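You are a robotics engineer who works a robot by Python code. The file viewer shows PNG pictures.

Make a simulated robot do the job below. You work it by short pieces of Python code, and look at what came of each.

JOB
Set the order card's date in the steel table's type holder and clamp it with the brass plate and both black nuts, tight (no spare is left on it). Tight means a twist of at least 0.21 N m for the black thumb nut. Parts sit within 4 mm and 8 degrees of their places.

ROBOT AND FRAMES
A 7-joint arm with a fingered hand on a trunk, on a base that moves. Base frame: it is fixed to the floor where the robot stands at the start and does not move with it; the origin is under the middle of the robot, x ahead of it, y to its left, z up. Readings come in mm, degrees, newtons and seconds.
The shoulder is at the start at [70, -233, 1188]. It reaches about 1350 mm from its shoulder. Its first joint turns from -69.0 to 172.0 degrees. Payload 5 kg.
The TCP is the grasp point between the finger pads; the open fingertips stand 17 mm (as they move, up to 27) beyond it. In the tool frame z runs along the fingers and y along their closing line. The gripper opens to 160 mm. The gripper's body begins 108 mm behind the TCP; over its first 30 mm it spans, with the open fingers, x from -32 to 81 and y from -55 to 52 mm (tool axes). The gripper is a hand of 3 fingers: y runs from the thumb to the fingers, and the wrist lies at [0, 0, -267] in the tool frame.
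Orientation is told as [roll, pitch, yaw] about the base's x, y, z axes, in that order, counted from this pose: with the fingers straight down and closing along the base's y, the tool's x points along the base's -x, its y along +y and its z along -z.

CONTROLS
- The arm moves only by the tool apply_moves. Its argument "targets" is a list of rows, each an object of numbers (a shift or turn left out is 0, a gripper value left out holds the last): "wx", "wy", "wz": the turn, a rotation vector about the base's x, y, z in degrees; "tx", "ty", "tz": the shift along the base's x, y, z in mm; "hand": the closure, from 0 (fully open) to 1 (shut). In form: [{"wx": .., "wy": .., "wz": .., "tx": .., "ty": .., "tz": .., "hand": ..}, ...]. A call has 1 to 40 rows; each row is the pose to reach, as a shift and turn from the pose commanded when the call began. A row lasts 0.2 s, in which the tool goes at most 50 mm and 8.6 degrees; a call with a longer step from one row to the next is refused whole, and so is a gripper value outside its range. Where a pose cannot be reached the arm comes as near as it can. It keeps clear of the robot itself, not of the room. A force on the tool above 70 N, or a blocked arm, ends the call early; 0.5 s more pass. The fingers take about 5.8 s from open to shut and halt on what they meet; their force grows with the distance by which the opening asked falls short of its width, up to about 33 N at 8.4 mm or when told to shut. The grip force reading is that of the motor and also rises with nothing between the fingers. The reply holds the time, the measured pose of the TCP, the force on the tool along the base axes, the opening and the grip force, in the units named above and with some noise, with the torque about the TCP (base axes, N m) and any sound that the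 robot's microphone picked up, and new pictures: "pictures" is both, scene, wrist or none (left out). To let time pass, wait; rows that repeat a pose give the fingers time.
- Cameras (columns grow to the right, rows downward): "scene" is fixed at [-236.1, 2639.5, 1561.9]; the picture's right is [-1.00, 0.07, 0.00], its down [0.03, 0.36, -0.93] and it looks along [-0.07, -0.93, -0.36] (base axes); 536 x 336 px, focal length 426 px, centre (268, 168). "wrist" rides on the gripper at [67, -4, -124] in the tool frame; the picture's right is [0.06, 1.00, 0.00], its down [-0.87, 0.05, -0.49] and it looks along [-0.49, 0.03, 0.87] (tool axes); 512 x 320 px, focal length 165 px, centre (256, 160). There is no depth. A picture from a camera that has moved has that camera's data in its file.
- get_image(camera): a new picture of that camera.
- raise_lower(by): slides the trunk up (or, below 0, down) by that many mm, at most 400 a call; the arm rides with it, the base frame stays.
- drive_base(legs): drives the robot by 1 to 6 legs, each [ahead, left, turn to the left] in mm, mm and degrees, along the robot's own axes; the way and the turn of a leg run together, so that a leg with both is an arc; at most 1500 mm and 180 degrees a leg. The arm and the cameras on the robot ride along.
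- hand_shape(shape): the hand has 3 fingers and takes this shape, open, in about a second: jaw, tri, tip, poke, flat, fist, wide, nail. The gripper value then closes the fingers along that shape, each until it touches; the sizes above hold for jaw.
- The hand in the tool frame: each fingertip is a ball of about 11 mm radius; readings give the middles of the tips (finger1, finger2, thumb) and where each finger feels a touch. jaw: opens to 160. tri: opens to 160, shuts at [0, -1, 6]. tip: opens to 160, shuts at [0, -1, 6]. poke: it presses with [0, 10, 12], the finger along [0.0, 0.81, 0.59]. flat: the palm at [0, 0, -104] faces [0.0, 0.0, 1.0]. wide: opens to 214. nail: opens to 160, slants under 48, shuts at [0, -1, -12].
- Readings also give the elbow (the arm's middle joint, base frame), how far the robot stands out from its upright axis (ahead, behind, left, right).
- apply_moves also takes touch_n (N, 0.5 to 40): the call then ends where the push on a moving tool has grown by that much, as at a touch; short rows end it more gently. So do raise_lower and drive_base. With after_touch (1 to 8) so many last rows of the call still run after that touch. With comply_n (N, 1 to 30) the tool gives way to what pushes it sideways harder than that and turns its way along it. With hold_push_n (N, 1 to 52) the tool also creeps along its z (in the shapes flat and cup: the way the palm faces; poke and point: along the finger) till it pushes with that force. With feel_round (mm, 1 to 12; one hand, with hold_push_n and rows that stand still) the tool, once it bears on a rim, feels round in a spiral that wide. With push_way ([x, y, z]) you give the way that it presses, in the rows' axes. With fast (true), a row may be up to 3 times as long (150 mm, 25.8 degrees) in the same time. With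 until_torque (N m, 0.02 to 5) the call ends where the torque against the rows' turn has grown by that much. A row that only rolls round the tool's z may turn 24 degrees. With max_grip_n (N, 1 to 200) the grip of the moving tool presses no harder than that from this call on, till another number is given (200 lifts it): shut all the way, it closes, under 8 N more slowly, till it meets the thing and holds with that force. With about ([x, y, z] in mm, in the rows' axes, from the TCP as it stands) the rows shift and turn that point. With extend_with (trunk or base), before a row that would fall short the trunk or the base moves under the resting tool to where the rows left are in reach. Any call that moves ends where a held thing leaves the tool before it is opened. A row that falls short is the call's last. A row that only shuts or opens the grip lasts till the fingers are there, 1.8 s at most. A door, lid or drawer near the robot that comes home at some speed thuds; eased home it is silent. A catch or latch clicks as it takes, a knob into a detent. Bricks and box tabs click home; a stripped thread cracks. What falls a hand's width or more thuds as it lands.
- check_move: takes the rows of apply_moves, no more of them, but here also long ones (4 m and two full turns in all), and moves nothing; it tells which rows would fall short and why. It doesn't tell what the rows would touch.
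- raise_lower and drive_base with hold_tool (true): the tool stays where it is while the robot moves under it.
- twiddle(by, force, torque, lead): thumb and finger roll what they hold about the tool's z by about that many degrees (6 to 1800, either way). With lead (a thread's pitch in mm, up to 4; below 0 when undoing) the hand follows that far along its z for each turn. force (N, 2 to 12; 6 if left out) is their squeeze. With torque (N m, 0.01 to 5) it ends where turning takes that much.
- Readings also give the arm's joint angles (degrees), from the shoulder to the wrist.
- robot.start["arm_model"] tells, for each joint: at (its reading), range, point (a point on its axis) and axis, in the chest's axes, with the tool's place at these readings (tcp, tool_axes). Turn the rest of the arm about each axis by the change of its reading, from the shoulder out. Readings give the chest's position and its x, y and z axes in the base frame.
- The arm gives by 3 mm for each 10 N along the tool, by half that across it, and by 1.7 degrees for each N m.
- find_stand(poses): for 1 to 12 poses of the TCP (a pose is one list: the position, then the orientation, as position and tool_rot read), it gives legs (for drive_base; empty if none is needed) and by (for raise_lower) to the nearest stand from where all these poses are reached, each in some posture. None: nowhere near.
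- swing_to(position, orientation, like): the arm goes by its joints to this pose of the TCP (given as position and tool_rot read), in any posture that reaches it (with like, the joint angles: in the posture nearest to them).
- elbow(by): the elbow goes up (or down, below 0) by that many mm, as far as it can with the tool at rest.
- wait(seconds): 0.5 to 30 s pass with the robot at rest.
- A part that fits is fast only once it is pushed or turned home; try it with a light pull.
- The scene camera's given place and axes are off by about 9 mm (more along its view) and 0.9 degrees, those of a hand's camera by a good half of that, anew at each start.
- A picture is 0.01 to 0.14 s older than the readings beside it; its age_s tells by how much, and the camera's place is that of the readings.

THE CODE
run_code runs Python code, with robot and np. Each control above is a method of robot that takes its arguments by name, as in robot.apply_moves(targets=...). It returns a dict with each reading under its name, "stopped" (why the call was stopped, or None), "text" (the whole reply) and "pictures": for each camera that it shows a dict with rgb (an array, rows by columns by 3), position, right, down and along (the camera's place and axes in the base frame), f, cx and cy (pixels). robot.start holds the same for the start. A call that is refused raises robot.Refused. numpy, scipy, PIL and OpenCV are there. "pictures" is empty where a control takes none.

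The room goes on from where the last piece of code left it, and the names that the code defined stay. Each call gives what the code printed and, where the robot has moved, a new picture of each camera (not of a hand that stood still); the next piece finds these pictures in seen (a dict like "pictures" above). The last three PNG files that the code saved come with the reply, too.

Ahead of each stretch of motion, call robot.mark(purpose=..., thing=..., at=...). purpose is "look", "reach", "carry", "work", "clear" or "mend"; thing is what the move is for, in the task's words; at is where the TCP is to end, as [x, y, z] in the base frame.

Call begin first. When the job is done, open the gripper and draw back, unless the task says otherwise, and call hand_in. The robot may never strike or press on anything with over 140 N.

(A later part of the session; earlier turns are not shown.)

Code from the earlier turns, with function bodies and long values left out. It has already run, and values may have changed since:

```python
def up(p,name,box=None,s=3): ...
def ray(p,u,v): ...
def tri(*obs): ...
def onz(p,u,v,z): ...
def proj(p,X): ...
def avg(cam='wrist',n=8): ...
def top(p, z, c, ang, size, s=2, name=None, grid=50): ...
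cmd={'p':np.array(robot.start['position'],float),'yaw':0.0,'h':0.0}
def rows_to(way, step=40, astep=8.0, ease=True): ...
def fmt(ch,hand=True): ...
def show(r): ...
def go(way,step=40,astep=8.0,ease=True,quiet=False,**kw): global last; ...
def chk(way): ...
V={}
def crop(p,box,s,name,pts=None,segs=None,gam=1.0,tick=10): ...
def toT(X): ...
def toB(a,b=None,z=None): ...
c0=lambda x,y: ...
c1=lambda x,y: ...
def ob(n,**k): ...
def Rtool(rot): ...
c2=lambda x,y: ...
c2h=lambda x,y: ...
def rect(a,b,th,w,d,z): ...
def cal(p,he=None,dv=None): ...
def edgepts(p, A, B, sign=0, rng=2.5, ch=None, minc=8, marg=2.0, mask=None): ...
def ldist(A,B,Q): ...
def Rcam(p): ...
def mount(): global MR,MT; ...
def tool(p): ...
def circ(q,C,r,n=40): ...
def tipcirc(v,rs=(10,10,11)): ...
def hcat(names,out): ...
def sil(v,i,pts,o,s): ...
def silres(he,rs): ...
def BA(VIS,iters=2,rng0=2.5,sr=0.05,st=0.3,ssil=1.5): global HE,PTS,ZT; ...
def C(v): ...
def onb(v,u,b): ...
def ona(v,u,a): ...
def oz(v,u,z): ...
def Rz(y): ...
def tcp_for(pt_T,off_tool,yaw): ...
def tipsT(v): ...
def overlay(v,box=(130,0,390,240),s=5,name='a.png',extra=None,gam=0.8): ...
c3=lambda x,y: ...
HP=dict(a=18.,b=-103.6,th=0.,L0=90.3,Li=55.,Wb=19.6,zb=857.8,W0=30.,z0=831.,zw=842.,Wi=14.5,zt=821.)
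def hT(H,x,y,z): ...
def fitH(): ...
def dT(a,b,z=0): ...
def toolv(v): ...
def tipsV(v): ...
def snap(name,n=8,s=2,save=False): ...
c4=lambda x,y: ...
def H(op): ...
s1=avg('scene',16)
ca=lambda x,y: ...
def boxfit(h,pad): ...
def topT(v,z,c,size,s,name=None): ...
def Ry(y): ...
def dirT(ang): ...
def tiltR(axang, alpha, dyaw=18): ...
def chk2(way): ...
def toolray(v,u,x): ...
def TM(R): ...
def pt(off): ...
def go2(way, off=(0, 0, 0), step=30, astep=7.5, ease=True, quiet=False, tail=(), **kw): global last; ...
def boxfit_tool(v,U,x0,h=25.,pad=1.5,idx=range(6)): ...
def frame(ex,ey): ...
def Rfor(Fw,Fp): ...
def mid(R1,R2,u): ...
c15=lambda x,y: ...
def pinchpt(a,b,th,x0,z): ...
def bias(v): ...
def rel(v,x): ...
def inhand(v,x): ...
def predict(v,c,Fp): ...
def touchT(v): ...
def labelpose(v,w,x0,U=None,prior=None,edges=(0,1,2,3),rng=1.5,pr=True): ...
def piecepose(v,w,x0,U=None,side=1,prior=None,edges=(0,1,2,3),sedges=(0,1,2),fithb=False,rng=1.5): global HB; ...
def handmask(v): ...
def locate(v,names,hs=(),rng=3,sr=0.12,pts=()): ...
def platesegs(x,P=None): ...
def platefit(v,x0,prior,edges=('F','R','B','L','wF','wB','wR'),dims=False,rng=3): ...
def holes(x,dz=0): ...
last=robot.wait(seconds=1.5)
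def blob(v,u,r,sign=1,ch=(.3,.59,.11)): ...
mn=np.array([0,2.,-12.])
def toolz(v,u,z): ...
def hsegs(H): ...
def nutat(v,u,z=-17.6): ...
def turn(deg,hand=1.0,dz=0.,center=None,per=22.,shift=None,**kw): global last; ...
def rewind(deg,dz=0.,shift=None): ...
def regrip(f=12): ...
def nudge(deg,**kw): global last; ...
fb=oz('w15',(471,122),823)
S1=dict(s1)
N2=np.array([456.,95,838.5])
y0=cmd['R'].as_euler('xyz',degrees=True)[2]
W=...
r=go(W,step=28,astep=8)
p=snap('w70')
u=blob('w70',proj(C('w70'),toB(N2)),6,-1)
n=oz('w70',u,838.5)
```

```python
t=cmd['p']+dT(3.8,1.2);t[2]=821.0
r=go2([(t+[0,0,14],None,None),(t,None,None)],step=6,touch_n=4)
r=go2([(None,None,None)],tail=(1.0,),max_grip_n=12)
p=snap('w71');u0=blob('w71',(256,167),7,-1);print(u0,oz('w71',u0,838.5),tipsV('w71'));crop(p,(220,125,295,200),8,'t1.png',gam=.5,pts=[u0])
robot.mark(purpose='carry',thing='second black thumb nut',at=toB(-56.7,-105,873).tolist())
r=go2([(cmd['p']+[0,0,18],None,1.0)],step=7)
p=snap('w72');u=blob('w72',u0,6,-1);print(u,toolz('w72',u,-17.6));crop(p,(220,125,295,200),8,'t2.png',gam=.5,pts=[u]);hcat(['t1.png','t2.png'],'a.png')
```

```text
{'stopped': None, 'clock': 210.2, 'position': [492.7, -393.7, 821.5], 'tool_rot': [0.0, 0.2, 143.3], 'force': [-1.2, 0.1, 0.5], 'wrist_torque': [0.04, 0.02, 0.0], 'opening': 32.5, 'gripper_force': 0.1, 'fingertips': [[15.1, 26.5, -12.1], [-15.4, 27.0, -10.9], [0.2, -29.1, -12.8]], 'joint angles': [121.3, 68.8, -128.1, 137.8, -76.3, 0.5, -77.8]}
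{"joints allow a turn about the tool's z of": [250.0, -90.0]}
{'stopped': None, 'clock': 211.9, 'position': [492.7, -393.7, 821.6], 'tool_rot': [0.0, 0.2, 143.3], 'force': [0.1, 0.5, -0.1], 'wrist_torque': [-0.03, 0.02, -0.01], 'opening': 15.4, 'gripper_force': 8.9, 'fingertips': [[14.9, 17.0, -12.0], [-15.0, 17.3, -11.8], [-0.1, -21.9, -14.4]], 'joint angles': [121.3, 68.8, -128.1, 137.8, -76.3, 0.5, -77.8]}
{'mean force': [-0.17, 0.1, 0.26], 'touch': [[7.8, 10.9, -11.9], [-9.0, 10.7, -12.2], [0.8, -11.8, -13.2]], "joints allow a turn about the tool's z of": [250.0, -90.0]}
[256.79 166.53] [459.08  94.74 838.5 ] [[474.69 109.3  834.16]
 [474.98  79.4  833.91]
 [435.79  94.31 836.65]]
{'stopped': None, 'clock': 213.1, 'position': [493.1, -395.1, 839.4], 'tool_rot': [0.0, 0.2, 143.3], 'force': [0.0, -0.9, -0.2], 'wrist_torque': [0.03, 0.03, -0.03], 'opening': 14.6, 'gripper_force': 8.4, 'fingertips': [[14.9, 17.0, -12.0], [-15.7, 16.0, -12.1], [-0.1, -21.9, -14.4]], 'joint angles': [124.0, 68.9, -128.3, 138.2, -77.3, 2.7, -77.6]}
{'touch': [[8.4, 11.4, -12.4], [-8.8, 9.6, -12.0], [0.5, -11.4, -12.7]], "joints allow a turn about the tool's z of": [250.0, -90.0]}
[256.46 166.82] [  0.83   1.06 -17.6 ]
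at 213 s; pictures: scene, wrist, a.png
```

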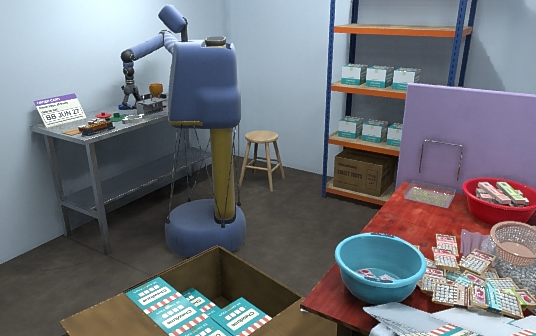

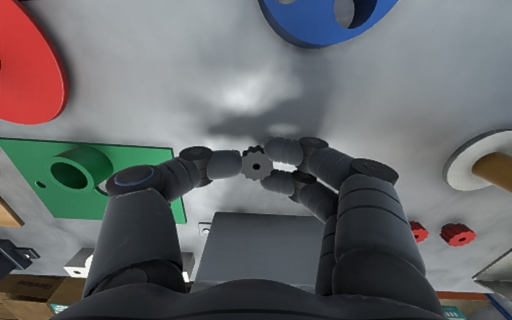

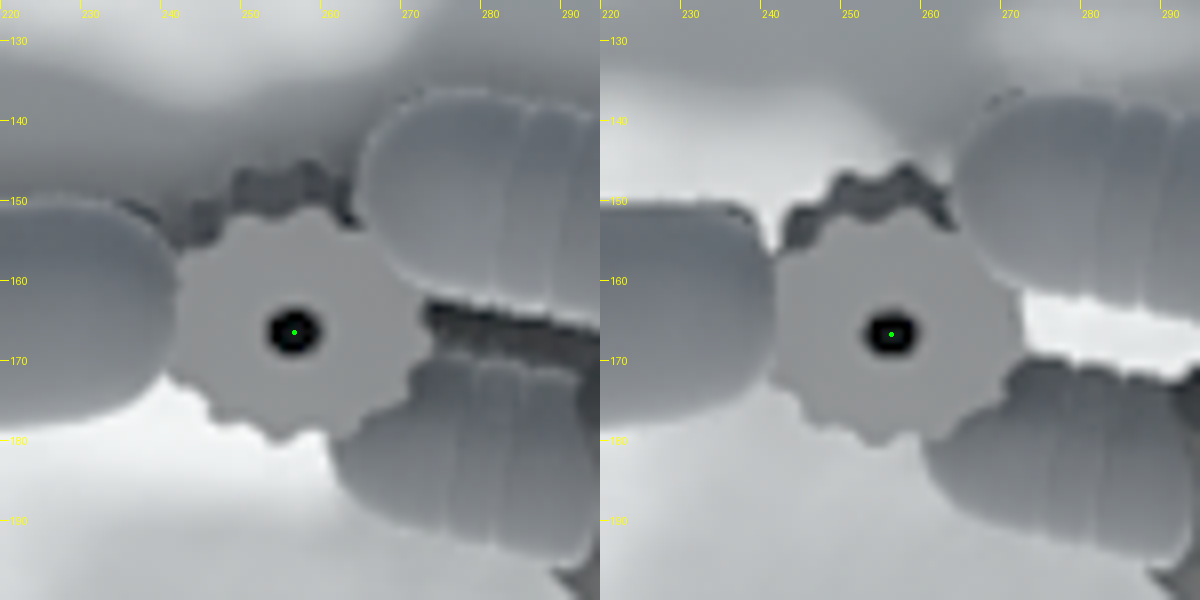

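```python
cn=toolz('w72',u,-16.4);R0=cmd['R'];Rn=Ry(258)
r=go2([(toB(440,95,888),mid(R0,Rn,.02),1.0),(toB(370,90,902),mid(R0,Rn,.1),1.0),(toB(20,-10,912),mid(R0,Rn,.85),1.0),(toB(-52,-92,915),Rn,1.0),(toB(-57.5,-102.8,906),Rn,1.0)],off=cn,step=26,astep=8,max_grip_n=12)
p=snap('w73',save=True);u=blob('w73',u,6,-1);print(u)
S=hsegs(HP);LSN=['beL','be2L','bFL','bBL','pF','pB','pL','pR']
crop(p,(170,60,350,260),5,'a.png',gam=.6,segs=[proj(C('w73'),S[n]) for n in LSN],pts=proj(C('w73'),toB(np.array([PTS['tcorner'],PTS['studLtop'],PTS['screwL']]))))
```

```text
{'stopped': None, 'clock': 218.4, 'position': [640.3, 136.6, 889.2], 'tool_rot': [0.0, 0.3, -102.4], 'force': [-0.8, 0.2, 0.0], 'wrist_torque': [0.0, 0.02, -0.01], 'opening': 14.3, 'gripper_force': 8.6, 'fingertips': [[14.9, 17.0, -12.0], [-15.7, 16.0, -12.1], [1.2, -20.9, -13.5]], 'joint angles': [116.0, 6.1, -113.2, 107.9, -62.8, 18.3, -156.7]}
{'touch': [[8.6, 11.2, -11.8], [-9.2, 9.9, -11.5], [-0.1, -11.9, -12.8]], "joints allow a turn about the tool's z of": [330.0, -20.0]}
[256.27 166.59]
at 218 s; pictures: scene, wrist, w.png, a.png
```

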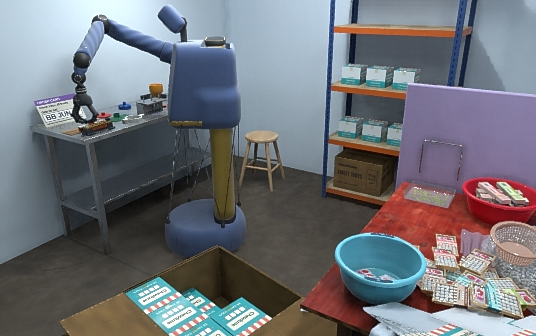

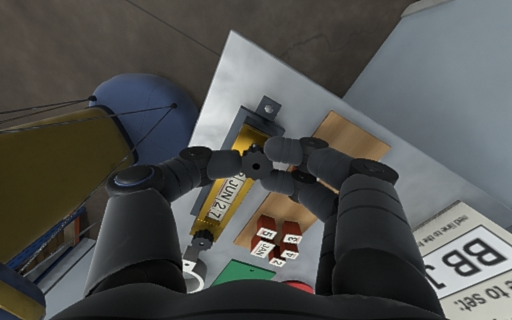

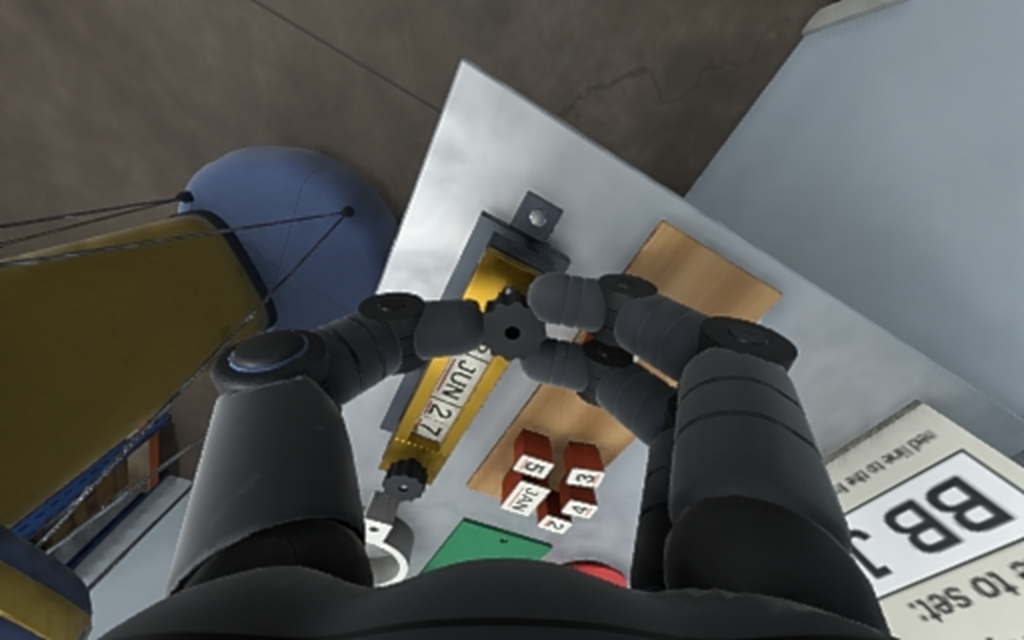

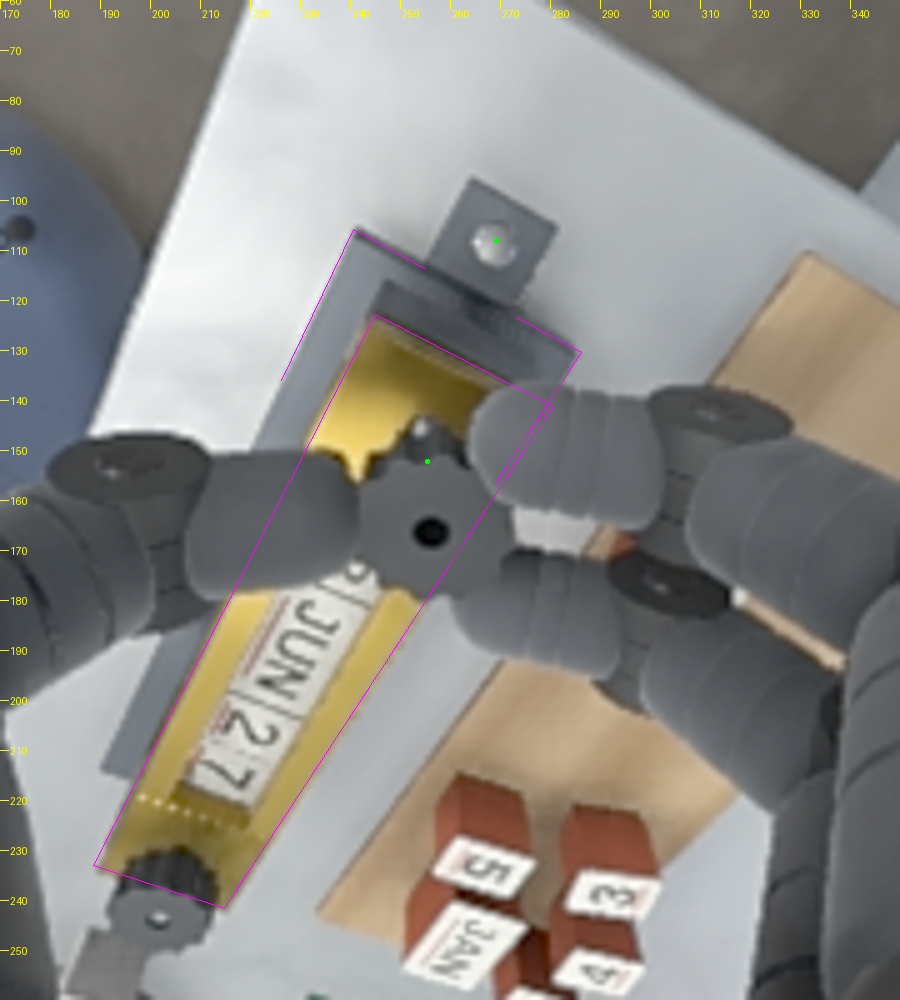

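```python
usr=blob('w73',(201.8,243.5),3.5)
locate('w73',[],['bFL','bFR','pB','pL'],rng=2.5,pts=[([-89.1,-104.1,825.5],(268.9,108.8)),([93.25,-104,883],usr)])
cn=toolz('w73',u,-16.4);n=nutat('w73',u,-16.4);print(oz('w73',(254.9,145.6),867))
```

```text
w73 dv [ 0.06  0.    0.07 -0.18 -0.9   0.92] tcp T [ -55.65 -104.    888.3 ] vs cmd [ 1.31 -0.23 -1.3 ] [('bFL', 24, -0.1), ('pB', 62, 0.1), ('pL', 20, 0.3)]
w73 nut px [256.27 166.59] tool [  0.3    0.94 -16.4 ] T [ -56.28 -103.25  904.7 ]
[ -57.03 -105.37  867.  ]
at 218 s; pictures: none, as the robot has not moved
```

```python
q0=pt(cn)+dT(-0.4,-0.9)
r=go2([(q0+[0,0,-1.5],None,1.0),(q0+[0,0,-16],None,1.0)],off=cn,step=1.5,touch_n=2.5,ease=False)
p=snap('w74');u=blob('w74',u,6,-1)
locate('w74',[],['bFL','bFR','pB','pL'],rng=2.5,pts=[([93.25,-104,883],blob('w74',proj(C('w74'),toB(93.25,-104,883)),3.5))])
n=nutat('w74',u,-16.4);crop(p,(210,105,310,205),8,'a.png',gam=.5,pts=[u])
```

```text
{'stopped': None, 'clock': 220.9, 'position': [639.4, 138.4, 873.3], 'tool_rot': [-0.2, 0.3, -101.7], 'force': [-1.2, -1.6, -0.4], 'wrist_torque': [0.0, 0.0, 0.0], 'opening': 14.3, 'gripper_force': 8.4, 'fingertips': [[14.9, 17.0, -12.0], [-15.7, 16.0, -12.1], [1.2, -20.9, -13.5]], 'joint angles': [114.9, 5.7, -113.8, 107.7, -62.3, 17.2, -157.1]}
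{'touch': [[9.4, 11.5, -11.7], [-8.7, 9.9, -12.4], [0.4, -12.0, -12.3]], "joints allow a turn about the tool's z of": [330.0, -20.0]}
w74 dv [-0.    0.    0.02  0.08  0.32  1.71] tcp T [ -55.8  -105.07  873.1 ] vs cmd [ 1.56 -0.41 -0.5 ] [('bFL', 26, -0.1), ('pB', 64, 0.1), ('pL', 17, 0.0)]
w74 nut px [256.24 166.66] tool [  0.23   0.91 -16.4 ] T [ -56.34 -104.26  889.5 ]
at 221 s; pictures: scene, wrist, a.png
```

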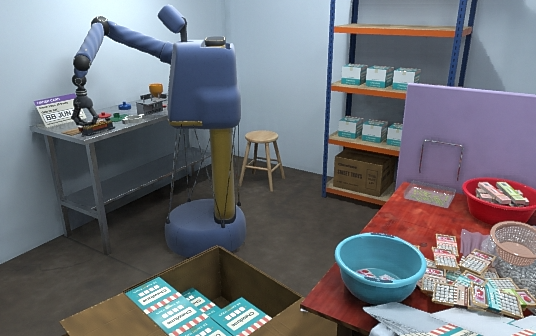

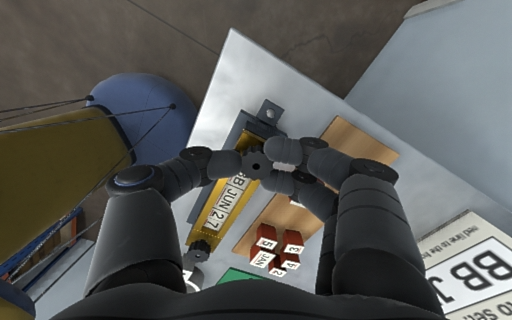

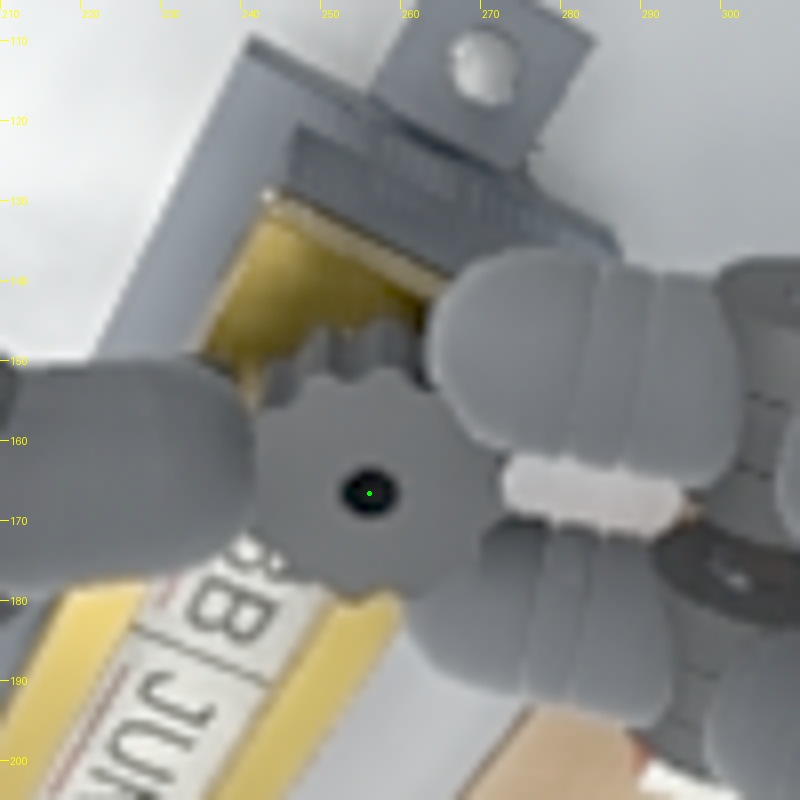

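```python
robot.mark(purpose='work',thing='second black thumb nut',at=[cmd['p'][0],cmd['p'][1],867.3])
cn=np.array([0.1,1.1,-17.])
r=turn(-315,center=cn,hold_push_n=3,until_torque=0.15)
names=[]
if not r['stopped']:
  for k,z in enumerate((870.0,869.2)):
    r=rewind(315,dz=z-cmd['p'][2],shift=(-0.15,-0.25) if k==0 else None)
    p=snap('l%d'%k);crop(p,(235,145,280,190),10,'t%d.png'%k,gam=.5);names.append('t%d.png'%k)
    regrip(16);r=turn(-315,center=cn,dz=-1.2,until_torque=0.12)
    if r['stopped'] or abs(r['wrist_torque'][2])>0.1: break
  hcat(names,'a.png')
```

```text
turned -315
{'stopped': None, 'clock': 226.0, 'position': [640.2, 136.2, 871.8], 'tool_rot': [-0.1, 0.4, -56.9], 'force': [-2.6, -3.6, 1.7], 'wrist_torque': [0.05, -0.02, 0.01], 'opening': 14.6, 'gripper_force': 12.3, 'fingertips': [[15.1, 15.6, -11.9], [-14.7, 14.1, -11.7], [1.2, -20.9, -13.5]], 'joint angles': [98.4, 9.4, -94.2, 105.1, -85.0, 7.2, 152.8]}
{'touch': [[8.8, 10.6, -11.8], [-8.7, 9.9, -12.0], [0.4, -11.8, -13.8]], "joints allow a turn about the tool's z of": [20.0, -340.0]}
turned 315
{'stopped': None, 'clock': 231.7, 'position': [640.8, 137.6, 869.2], 'tool_rot': [-0.1, 0.1, -101.8], 'force': [-0.2, 0.4, -0.2], 'wrist_torque': [-0.02, 0.02, 0.0], 'opening': 29.6, 'gripper_force': 0.0, 'fingertips': [[15.7, 25.2, -11.6], [-15.1, 24.7, -12.4], [-0.4, -26.8, -13.0]], 'joint angles': [126.4, -1.3, -129.1, 109.1, -42.0, 22.8, -150.6]}
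{"joints allow a turn about the tool's z of": [330.0, -30.0]}
turned -315
{'stopped': None, 'clock': 236.9, 'position': [638.6, 136.6, 867.8], 'tool_rot': [-0.2, 0.4, -57.2], 'force': [-2.0, -1.5, -0.4], 'wrist_torque': [-0.02, 0.01, 0.07], 'opening': 13.4, 'gripper_force': 12.2, 'fingertips': [[14.9, 15.2, -12.4], [-14.5, 16.3, -12.4], [1.0, -21.5, -13.7]], 'joint angles': [105.9, 8.3, -103.8, 106.2, -74.5, 12.1, 154.9]}
{'touch': [[8.6, 8.4, -12.0], [-10.2, 9.8, -11.4], [0.3, -11.6, -12.6]], "joints allow a turn about the tool's z of": [20.0, -340.0]}
turned 315
{'stopped': None, 'clock': 241.8, 'position': [639.2, 139.2, 867.7], 'tool_rot': [0.0, 0.2, -101.9], 'force': [-0.3, -0.2, 0.1], 'wrist_torque': [0.06, 0.01, 0.01], 'opening': 29.9, 'gripper_force': 0.1, 'fingertips': [[15.0, 25.0, -11.7], [-14.9, 24.8, -12.5], [-0.5, -27.5, -12.8]], 'joint angles': [131.1, -5.5, -135.3, 109.7, -32.4, 24.5, -147.0]}
{"joints allow a turn about the tool's z of": [330.0, -30.0]}
turned -315
{'stopped': None, 'clock': 247.2, 'position': [640.8, 138.2, 868.3], 'tool_rot': [-0.1, 0.2, -57.3], 'force': [-0.1, -0.2, 2.6], 'wrist_torque': [-0.05, -0.04, 0.02], 'opening': 13.5, 'gripper_force': 15.7, 'fingertips': [[14.5, 13.9, -11.7], [-15.6, 16.1, -11.8], [1.9, -22.2, -12.8]], 'joint angles': [108.2, 7.6, -106.7, 106.6, -71.2, 13.1, 155.9]}
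{'touch': [[8.5, 7.9, -11.3], [-11.0, 10.7, -8.8], [0.4, -13.3, -12.0]], "joints allow a turn about the tool's z of": [20.0, -340.0]}
at 247 s; pictures: scene, wrist, a.png
```

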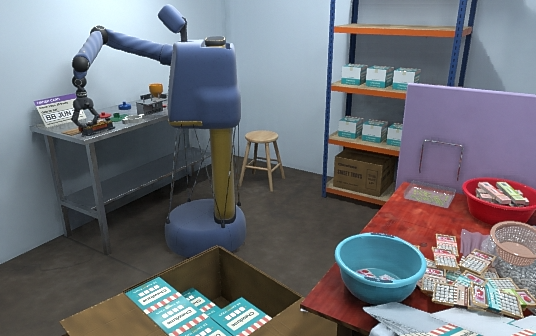

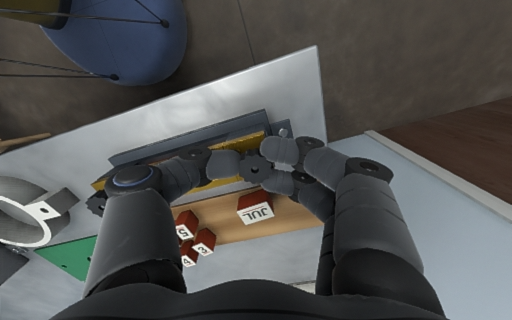

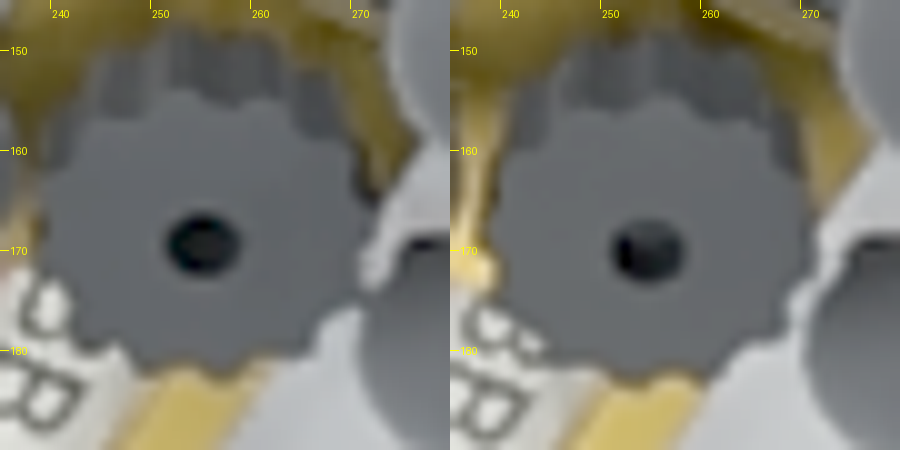

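```python
names=[]
r=rewind(315,dz=2.2,shift=(-0.7,-0.3))
p=snap('l2');crop(p,(235,145,280,190),10,'t0.png',gam=.35)
regrip(16);r=turn(-315,center=cn,dz=-1.0,until_torque=0.12)
if not r['stopped']:
    r=rewind(315,dz=0.4)
    p=snap('l3');crop(p,(235,145,280,190),10,'t1.png',gam=.35);hcat(['t0.png','t1.png'],'a.png')
    regrip(16);r=turn(-315,center=cn,dz=-1.0,until_torque=0.12,per=13)
```

```text
turned 315
{'stopped': None, 'clock': 252.6, 'position': [639.4, 140.0, 868.0], 'tool_rot': [0.1, 0.1, -101.8], 'force': [-0.4, -0.5, 0.2], 'wrist_torque': [0.0, -0.01, -0.03], 'opening': 28.9, 'gripper_force': 0.0, 'fingertips': [[15.2, 24.9, -11.7], [-15.1, 25.4, -11.6], [0.1, -26.8, -14.1]], 'joint angles': [132.5, -6.8, -137.1, 110.0, -29.4, 24.9, -145.9]}
{"joints allow a turn about the tool's z of": [330.0, -30.0]}
turned -315
{'stopped': None, 'clock': 257.9, 'position': [638.1, 138.3, 867.7], 'tool_rot': [-0.1, 0.3, -57.1], 'force': [-3.6, -3.4, -0.2], 'wrist_torque': [0.04, -0.03, 0.05], 'opening': 14.0, 'gripper_force': 16.8, 'fingertips': [[15.1, 16.7, -11.3], [-15.0, 16.8, -12.5], [0.5, -20.5, -14.0]], 'joint angles': [108.6, 7.6, -106.9, 106.8, -70.9, 13.4, 155.7]}
{'touch': [[9.1, 9.8, -12.5], [-9.6, 10.9, -11.4], [0.8, -10.5, -12.8]], "joints allow a turn about the tool's z of": [20.0, -340.0]}
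turned 315
{'stopped': None, 'clock': 263.5, 'position': [639.4, 138.5, 867.4], 'tool_rot': [0.0, 0.2, -101.9], 'force': [0.7, -1.0, 0.3], 'wrist_torque': [0.04, 0.03, 0.0], 'opening': 29.3, 'gripper_force': 0.1, 'fingertips': [[15.3, 24.6, -12.4], [-15.3, 24.6, -12.2], [1.0, -26.2, -12.8]], 'joint angles': [132.5, -6.7, -137.1, 110.0, -29.4, 25.0, -145.9]}
{"joints allow a turn about the tool's z of": [330.0, -30.0]}
turned -62.2
{'stopped': 'stopped in row 7: the torque grew by the amount asked; the commanded pose is now the measured one', 'clock': 267.0, 'position': [641.8, 139.3, 867.4], 'tool_rot': [0.0, 0.3, -171.3], 'force': [1.1, 1.0, -0.5], 'wrist_torque': [-0.04, 0.0, 0.04], 'opening': 13.6, 'gripper_force': 16.7, 'fingertips': [[15.0, 15.0, -11.6], [-15.2, 16.1, -12.3], [0.3, -21.6, -13.5]], 'joint angles': [122.2, 1.5, -123.5, 108.6, -50.0, 20.5, -83.7]}
{'touch': [[9.0, 10.6, -12.1], [-10.0, 9.8, -12.1], [1.0, -12.4, -13.9]], "joints allow a turn about the tool's z of": [260.0, -100.0], 'stopped in row 7': 'the torque grew by the amount asked; the commanded pose is now the measured one'}
at 267 s; pictures: scene, wrist, a.png
```

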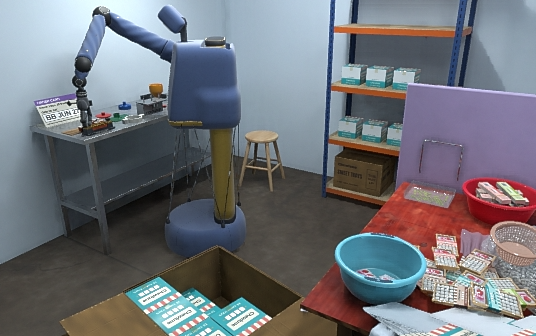

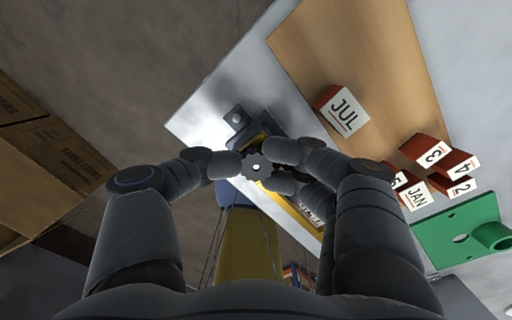

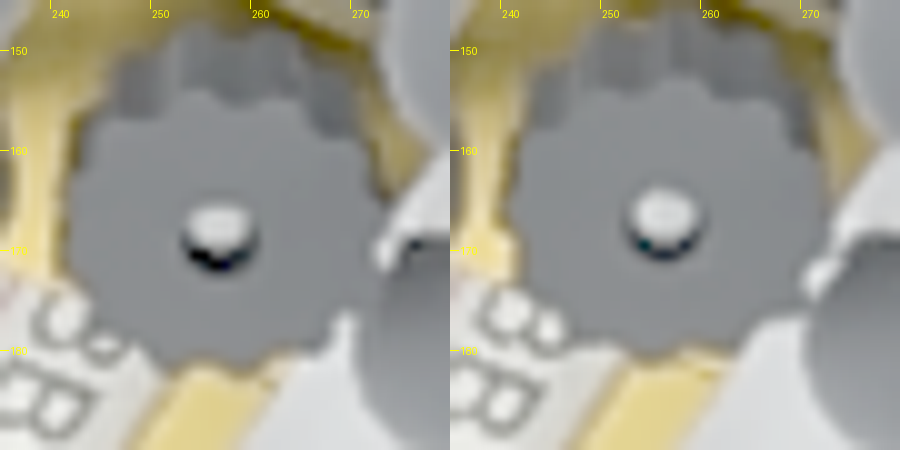

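```python
cmd['p']=np.array(r['position']);cmd['R']=Ry(r['tool_rot'][2])
p=snap('m0');crop(p,(230,140,290,195),8,'t0.png',gam=.5)
for k in range(8):
    r=nudge(-4 if r['wrist_torque'][2]<0.15 else -2,max_grip_n=28)
    if r['wrist_torque'][2]>0.31 or r['stopped']: break
p=snap('m1');crop(p,(230,140,290,195),8,'t1.png',gam=.5);hcat(['t0.png','t1.png'],'a.png');print(r['text'])
```

```text
-175.2 [-0.01, 0.04, 0.22] [3.8, -0.9, -0.1] 27.6 None {}
-177.4 [0.01, 0.03, 0.15] [1.8, -1.2, 0.8] 27.8 None {}
-179.2 [0.04, 0.05, 0.25] [3.4, -1.3, 0.3] 28.1 None {}
178.9 [0.01, 0.0, 0.18] [-0.3, -1.2, -0.1] 27.9 None {}
176.7 [-0.01, 0.03, 0.21] [2.7, -0.5, -2.3] 28.0 None {}
175.0 [-0.01, 0.0, 0.18] [3.4, -0.6, -0.8] 27.7 None {}
172.7 [0.0, 0.01, 0.18] [5.0, -1.4, -0.2] 27.8 None {}
170.7 [0.03, 0.01, 0.22] [4.0, -3.1, 0.5] 28.1 None {}
clock: 272.7
position: [642.2, 139.5, 867.5]
tool_rot: [-0.1, 0.6, 170.7]
force: [4.0, -3.1, 0.5]
wrist_torque: [0.03, 0.01, 0.22]
opening: 12.4
gripper_force: 28.1
shape: nail
fingertips: [[15.0, 15.0, -11.6], [-15.2, 16.1, -12.3], [0.1, -20.1, -14.3]]
touch: [[9.2, 10.0, -11.6], [-9.4, 9.2, -12.1], [0.9, -11.8, -14.1]]
joint angles: [120.4, 2.4, -121.2, 108.4, -53.2, 19.4, -66.6]
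elbow: [565.1, -226.6, 1452.2]
joints allow a turn about the tool's z of: [240.0, -120.0]
trunk travel left (down, up): [-576.0, 364.0]
robot x, y, heading: [-0.3, 0.4, 0.0]
stands out: [731.0, 280.0, 280.0, 322.0]
chest position: [5.8, -1.2, 1185.0]
chest axes: [[1.0, 0.0, -0.0051], [0.0, 1.0, 0.0016], [0.0051, -0.0016, 1.0]]
at 273 s; pictures: scene, wrist, a.png
```

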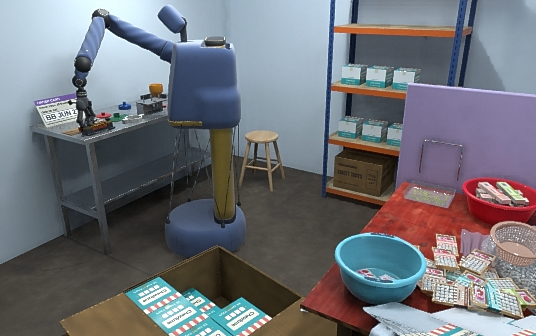

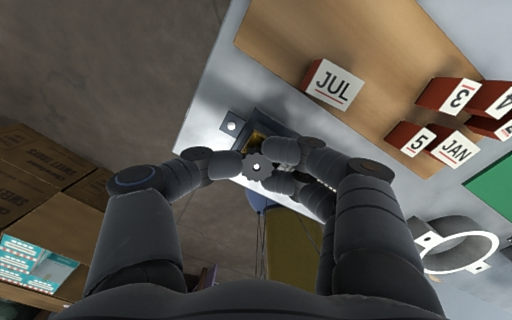

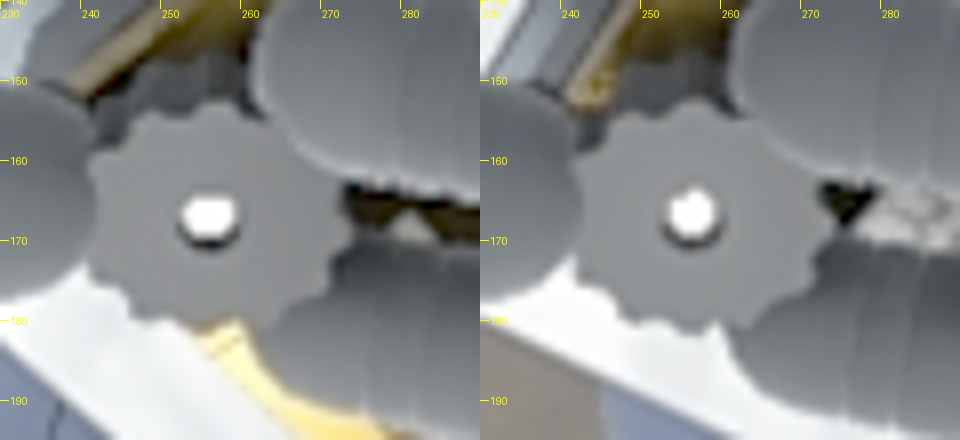

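```python
robot.mark(purpose='work',thing='left black thumb nut',at=[642.3,139,867.4])
def nudge2(deg,sh=(0,0),**kw):
    global last
    r=robot.apply_moves(targets=[dict(wz=deg/2,tx=sh[0]/2,ty=sh[1]/2,hand=1.),dict(wz=deg,tx=sh[0],ty=sh[1],hand=1.)],**kw);last=r;cmd['R']=Ry(deg)*cmd['R'];cmd['p']=cmd['p']+np.array([sh[0],sh[1],0])
    print(r['position'],r['tool_rot'],r['wrist_torque'],r['force'],r['gripper_force'],r['stopped']);return r
a=snap('t0')
r=nudge2(-8,(0.5,-0.4),max_grip_n=28)
print(r['text'])
b=snap('t1',save=True)
```

```text
[641.1, 138.6, 869.1] [-0.1, 0.3, 162.8] [-0.01, 0.02, 0.22] [3.8, -1.4, -0.2] 27.8 None
clock: 273.5
position: [641.1, 138.6, 869.1]
tool_rot: [-0.1, 0.3, 162.8]
force: [3.8, -1.4, -0.2]
wrist_torque: [-0.01, 0.02, 0.22]
opening: 12.5
gripper_force: 27.8
shape: nail
fingertips: [[15.0, 15.0, -11.6], [-15.2, 16.1, -12.3], [0.1, -20.1, -14.3]]
touch: [[9.5, 9.5, -11.9], [-10.5, 9.8, -11.0], [0.5, -11.9, -14.3]]
joint angles: [120.0, 2.6, -120.7, 108.2, -54.0, 19.5, -58.9]
elbow: [568.2, -225.3, 1448.6]
joints allow a turn about the tool's z of: [230.0, -120.0]
trunk travel left (down, up): [-576.0, 364.0]
robot x, y, heading: [-0.3, 0.4, 0.0]
stands out: [731.0, 280.0, 280.0, 322.0]
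chest position: [5.8, -0.8, 1185.0]
chest axes: [[1.0, -0.0001, -0.0051], [0.0001, 1.0, 0.0013], [0.0051, -0.0013, 1.0]]
at 274 s; pictures: scene, wrist, w.png
```

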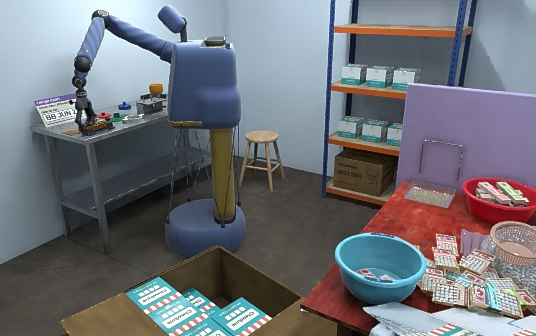

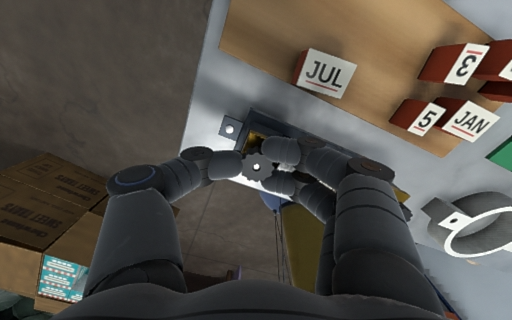

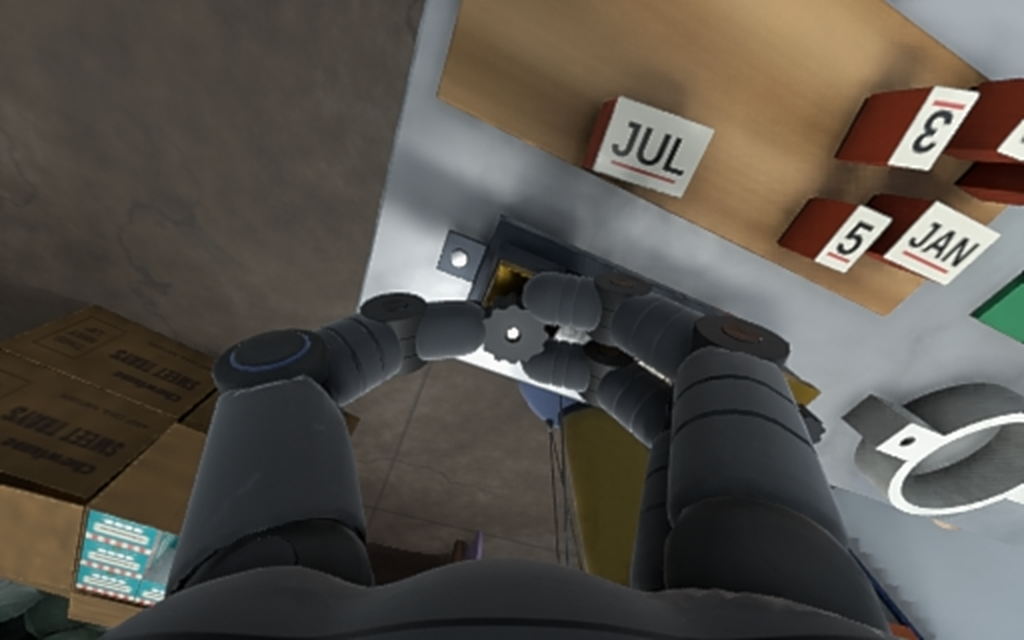

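```python
from PIL import Image
def two(names,box=(225,135,295,200),s=8,name='c.png'):
    ims=[]
    for n in names:
        a=np.asarray(V[n]['rgb'],float)[box[1]:box[3],box[0]:box[2]]
        a=(np.clip(a/255,0,1)**0.6*255).astype(np.uint8)
        ims.append(np.array(Image.fromarray(a).resize((a.shape[1]*s,a.shape[0]*s),Image.BICUBIC)))
    Image.fromarray(np.hstack(ims)).save(name)
two(['t0','t1'])
```

```text
at 274 s; pictures: c.png
```

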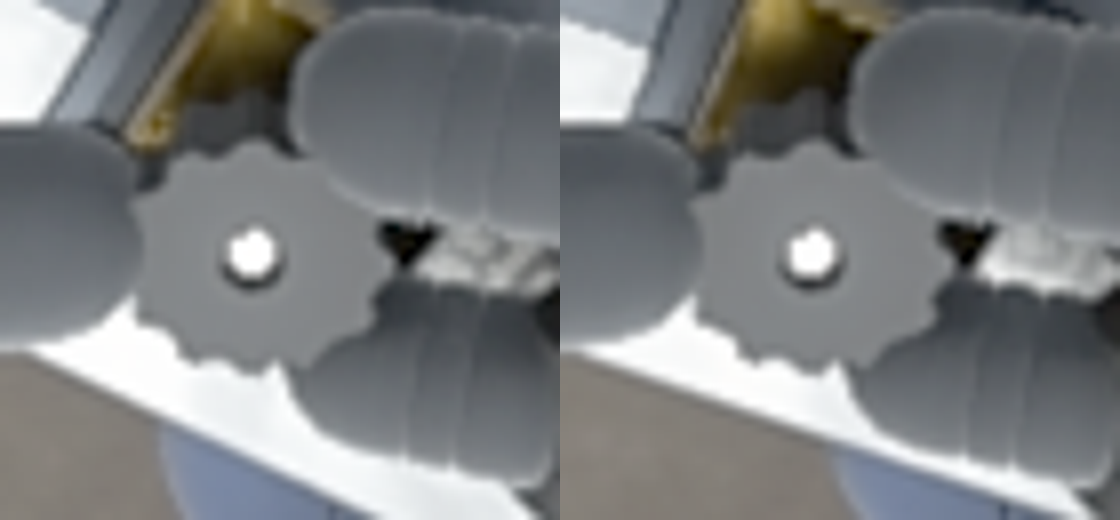

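```python
r=nudge2(-12,(0.4,-0.1),max_grip_n=28)
b=snap('t2');two(['t1','t2']);print([l for l in r['text'].split('\n') if 'sound' in l or 'hear' in l])
```

```text
[641.3, 138.3, 869.2] [0.1, 0.2, 151.2] [0.0, 0.04, 0.24] [4.5, -3.2, 0.3] 27.8 None
[]
at 274 s; pictures: scene, wrist, c.png
```

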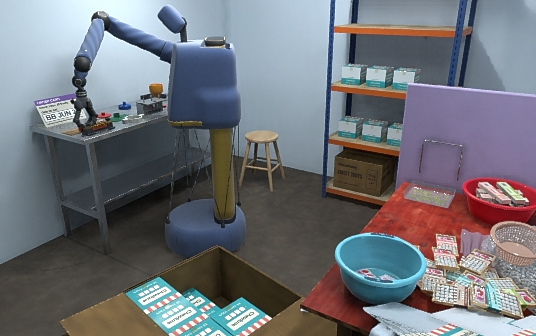

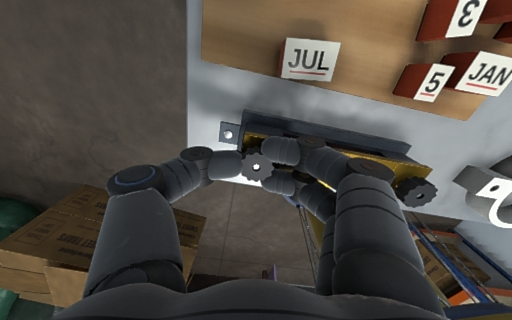

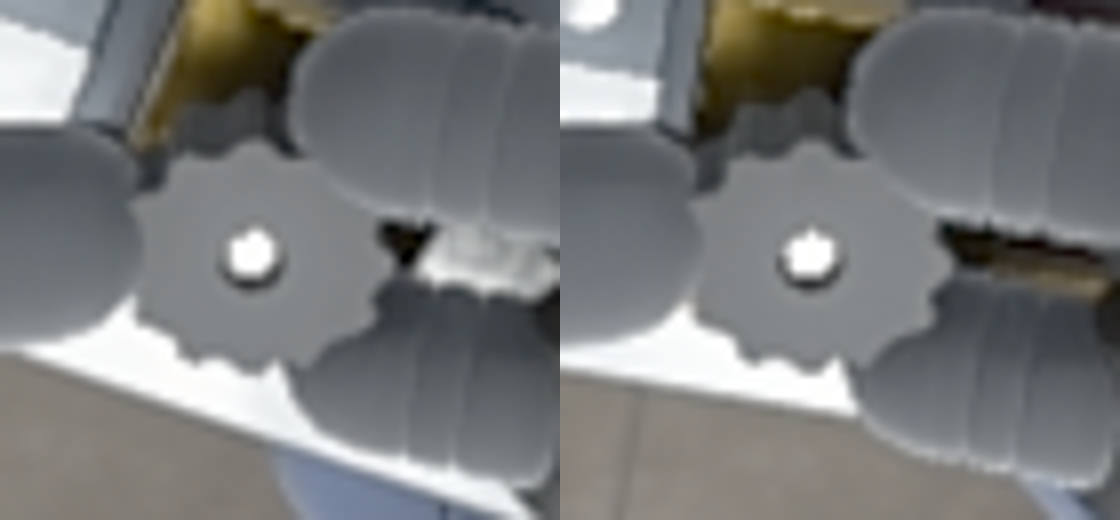

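```python
print(cn)
r=turn(-30,center=cn,per=8.,shift=(0.6,-0.5),dz=-0.1,until_torque=0.16,max_grip_n=28)
print(r['wrist_torque'],r['force'],r['stopped'])
b=snap('t3');two(['t2','t3']);print([l for l in r['text'].split('\n') if 'sound' in l or 'hear' in l])
```

```text
[  0.1   1.1 -17. ]
turned -30
{'stopped': None, 'clock': 275.5, 'position': [642.8, 137.8, 868.9], 'tool_rot': [0.1, 0.2, 120.8], 'force': [0.2, -1.4, -0.6], 'wrist_torque': [0.01, 0.01, 0.31], 'opening': 12.4, 'gripper_force': 27.7, 'fingertips': [[15.0, 15.0, -11.6], [-15.2, 16.1, -12.3], [0.1, -20.1, -14.3]], 'joint angles': [116.1, 4.7, -116.0, 107.4, -60.2, 17.8, -19.3]}
{'touch': [[9.0, 10.3, -11.8], [-11.0, 10.3, -12.4], [0.6, -12.1, -14.1]], "joints allow a turn about the tool's z of": [190.0, -170.0]}
[0.01, 0.01, 0.31] [0.2, -1.4, -0.6] None
[]
at 276 s; pictures: scene, wrist, c.png
```

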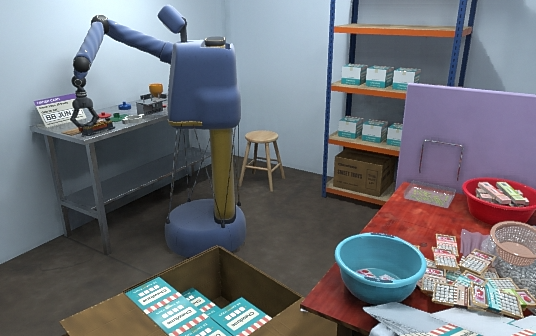

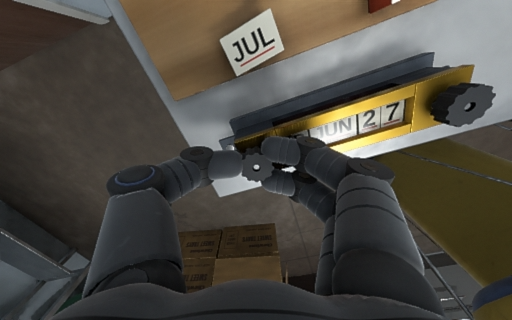

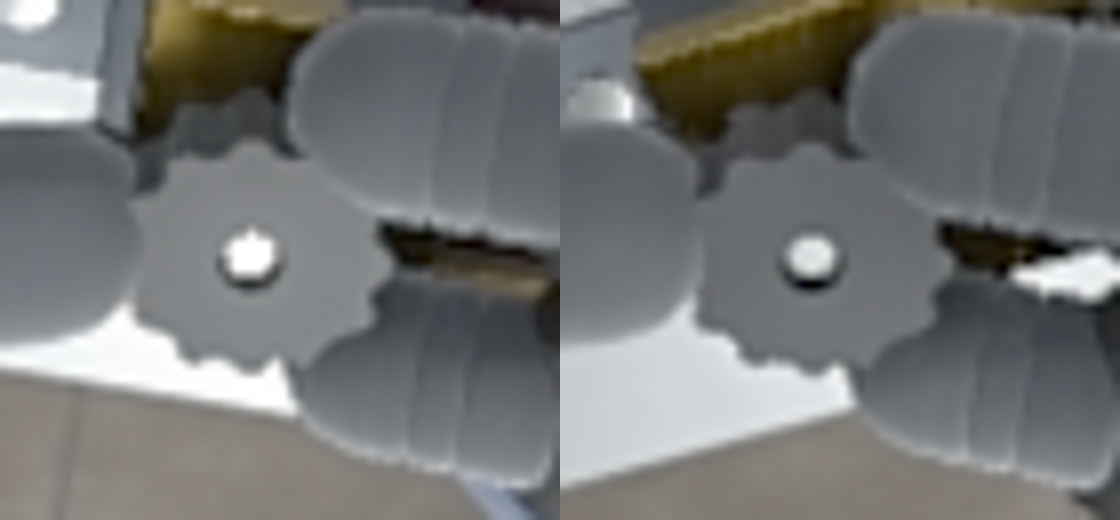

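```python
p=V['t3'];crop(p,(280,40,512,180),5,'c.png',gam=0.7)
print(list(V.keys())[-30:])
```

```text
['w56', 'w57', 'w58', 'w59', 'w60', 'w61', 'w62', 'w63', 'w64', 'w65', 's0', 's1', 'n0', 'n1', 'n2', 'w70', 'w71', 'w72', 'w73', 'w74', 'l0', 'l1', 'l2', 'l3', 'm0', 'm1', 't0', 't1', 't2', 't3']
at 276 s; pictures: c.png
```

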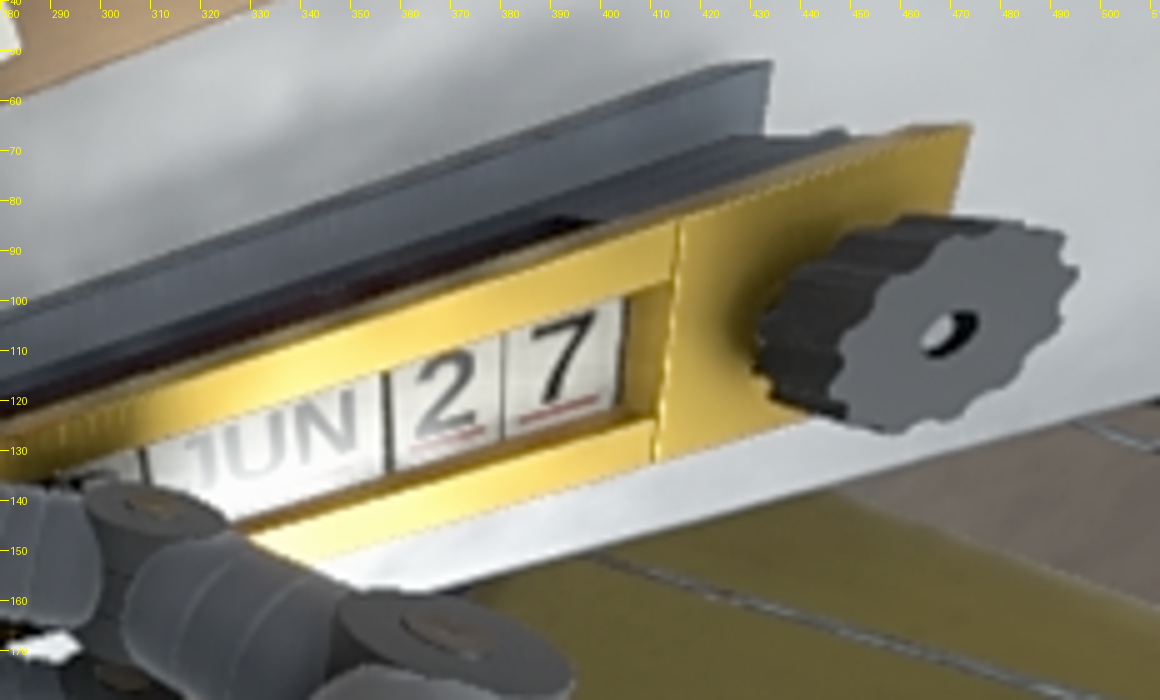

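```python
two(['n1','n2','t3'],s=6)
for k in ['n0','n1','n2','m0','m1','t3']:
    print(k,V[k]['tcp'],V[k]['rot'],V[k]['tips'].tolist())
```

```text
n0 [551.1  16.3 867.1] [  0.2   0.2 -35.4] [[15.4, 15.9, -12.4], [-15.1, 16.1, -11.9], [0.9, -20.2, -13.6]]
n1 [549.6  15.8 866.9] [  0.    0.4 -42.8] [[15.3, 14.7, -12.7], [-15.1, 16.1, -11.9], [0.3, -19.5, -14.3]]
n2 [549.7  16.3 867.4] [  0.    0.4 -43.3] [[15.1, 26.5, -12.1], [-15.4, 27.0, -10.9], [0.2, -29.1, -12.8]]
m0 [641.8 139.3 867.4] [   0.     0.3 -171.3] [[15.0, 15.0, -11.6], [-15.2, 16.1, -12.3], [0.3, -21.6, -13.5]]
m1 [642.2 139.5 867.5] [ -0.1   0.6 170.7] [[15.0, 15.0, -11.6], [-15.2, 16.1, -12.3], [0.1, -20.1, -14.3]]
t3 [642.8 137.8 868.9] [  0.1   0.2 120.8] [[15.0, 15.0, -11.6], [-15.2, 16.1, -12.3], [0.1, -20.1, -14.3]]
at 276 s; pictures: c.png
```

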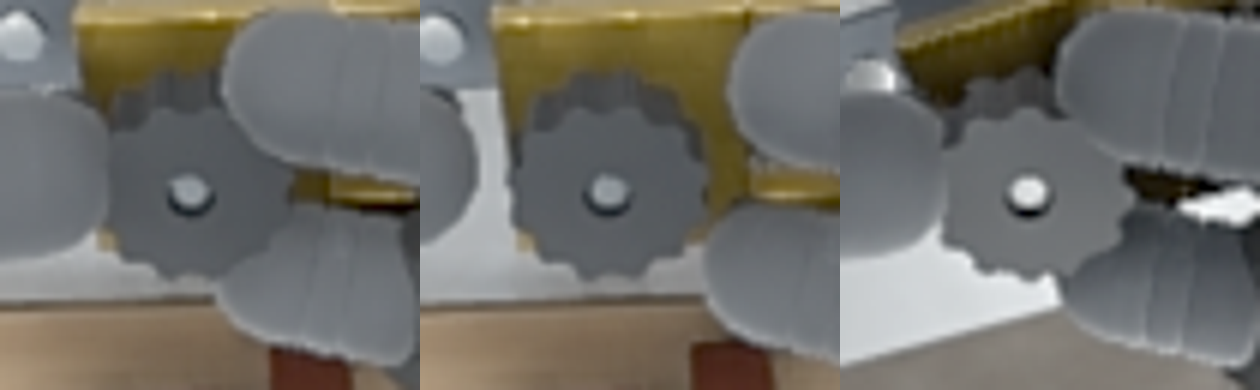

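```python
tgt=toB(10,-110,985)
robot.mark(purpose='clear',thing='left black thumb nut',at=[float(x) for x in tgt])
r=go2([(None,None,None)],tail=(H(32),))
print(r['touch'] if 'touch' in r else None, r['opening'])
snap('t4')
if r['opening']>25 and not r['stopped']:
    p0=cmd['p'].copy()
    r=go2([(p0+[0,0,35],None,None),(tgt,Ry(143.3),H(55))],step=22)
    snap('t5',save=True)
```

```text
{'stopped': None, 'clock': 277.8, 'position': [642.6, 137.6, 867.3], 'tool_rot': [0.2, 0.2, 120.4], 'force': [0.4, 0.0, 0.2], 'wrist_torque': [0.0, 0.0, 0.04], 'opening': 33.0, 'gripper_force': 0.1, 'fingertips': [[15.2, 26.8, -12.1], [-15.5, 27.3, -11.2], [-0.1, -28.2, -13.9]], 'joint angles': [116.5, 4.4, -116.6, 107.5, -59.6, 18.2, -18.7]}
{'mean force': [0.02, -0.48, -0.47], "joints allow a turn about the tool's z of": [190.0, -170.0]}
None 33.0
{'stopped': None, 'clock': 279.8, 'position': [595.5, 88.4, 986.4], 'tool_rot': [0.0, 0.6, 142.9], 'force': [-0.3, 0.0, 1.3], 'wrist_torque': [-0.01, -0.04, -0.02], 'opening': 54.1, 'gripper_force': 0.1, 'fingertips': [[14.8, 37.3, -4.9], [-14.8, 38.2, -6.3], [0.7, -38.5, -8.2]], 'joint angles': [127.5, 11.0, -112.8, 116.9, -60.7, 25.6, -37.7]}
{"joints allow a turn about the tool's z of": [210.0, -140.0]}
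at 280 s; pictures: scene, wrist, w.png
```

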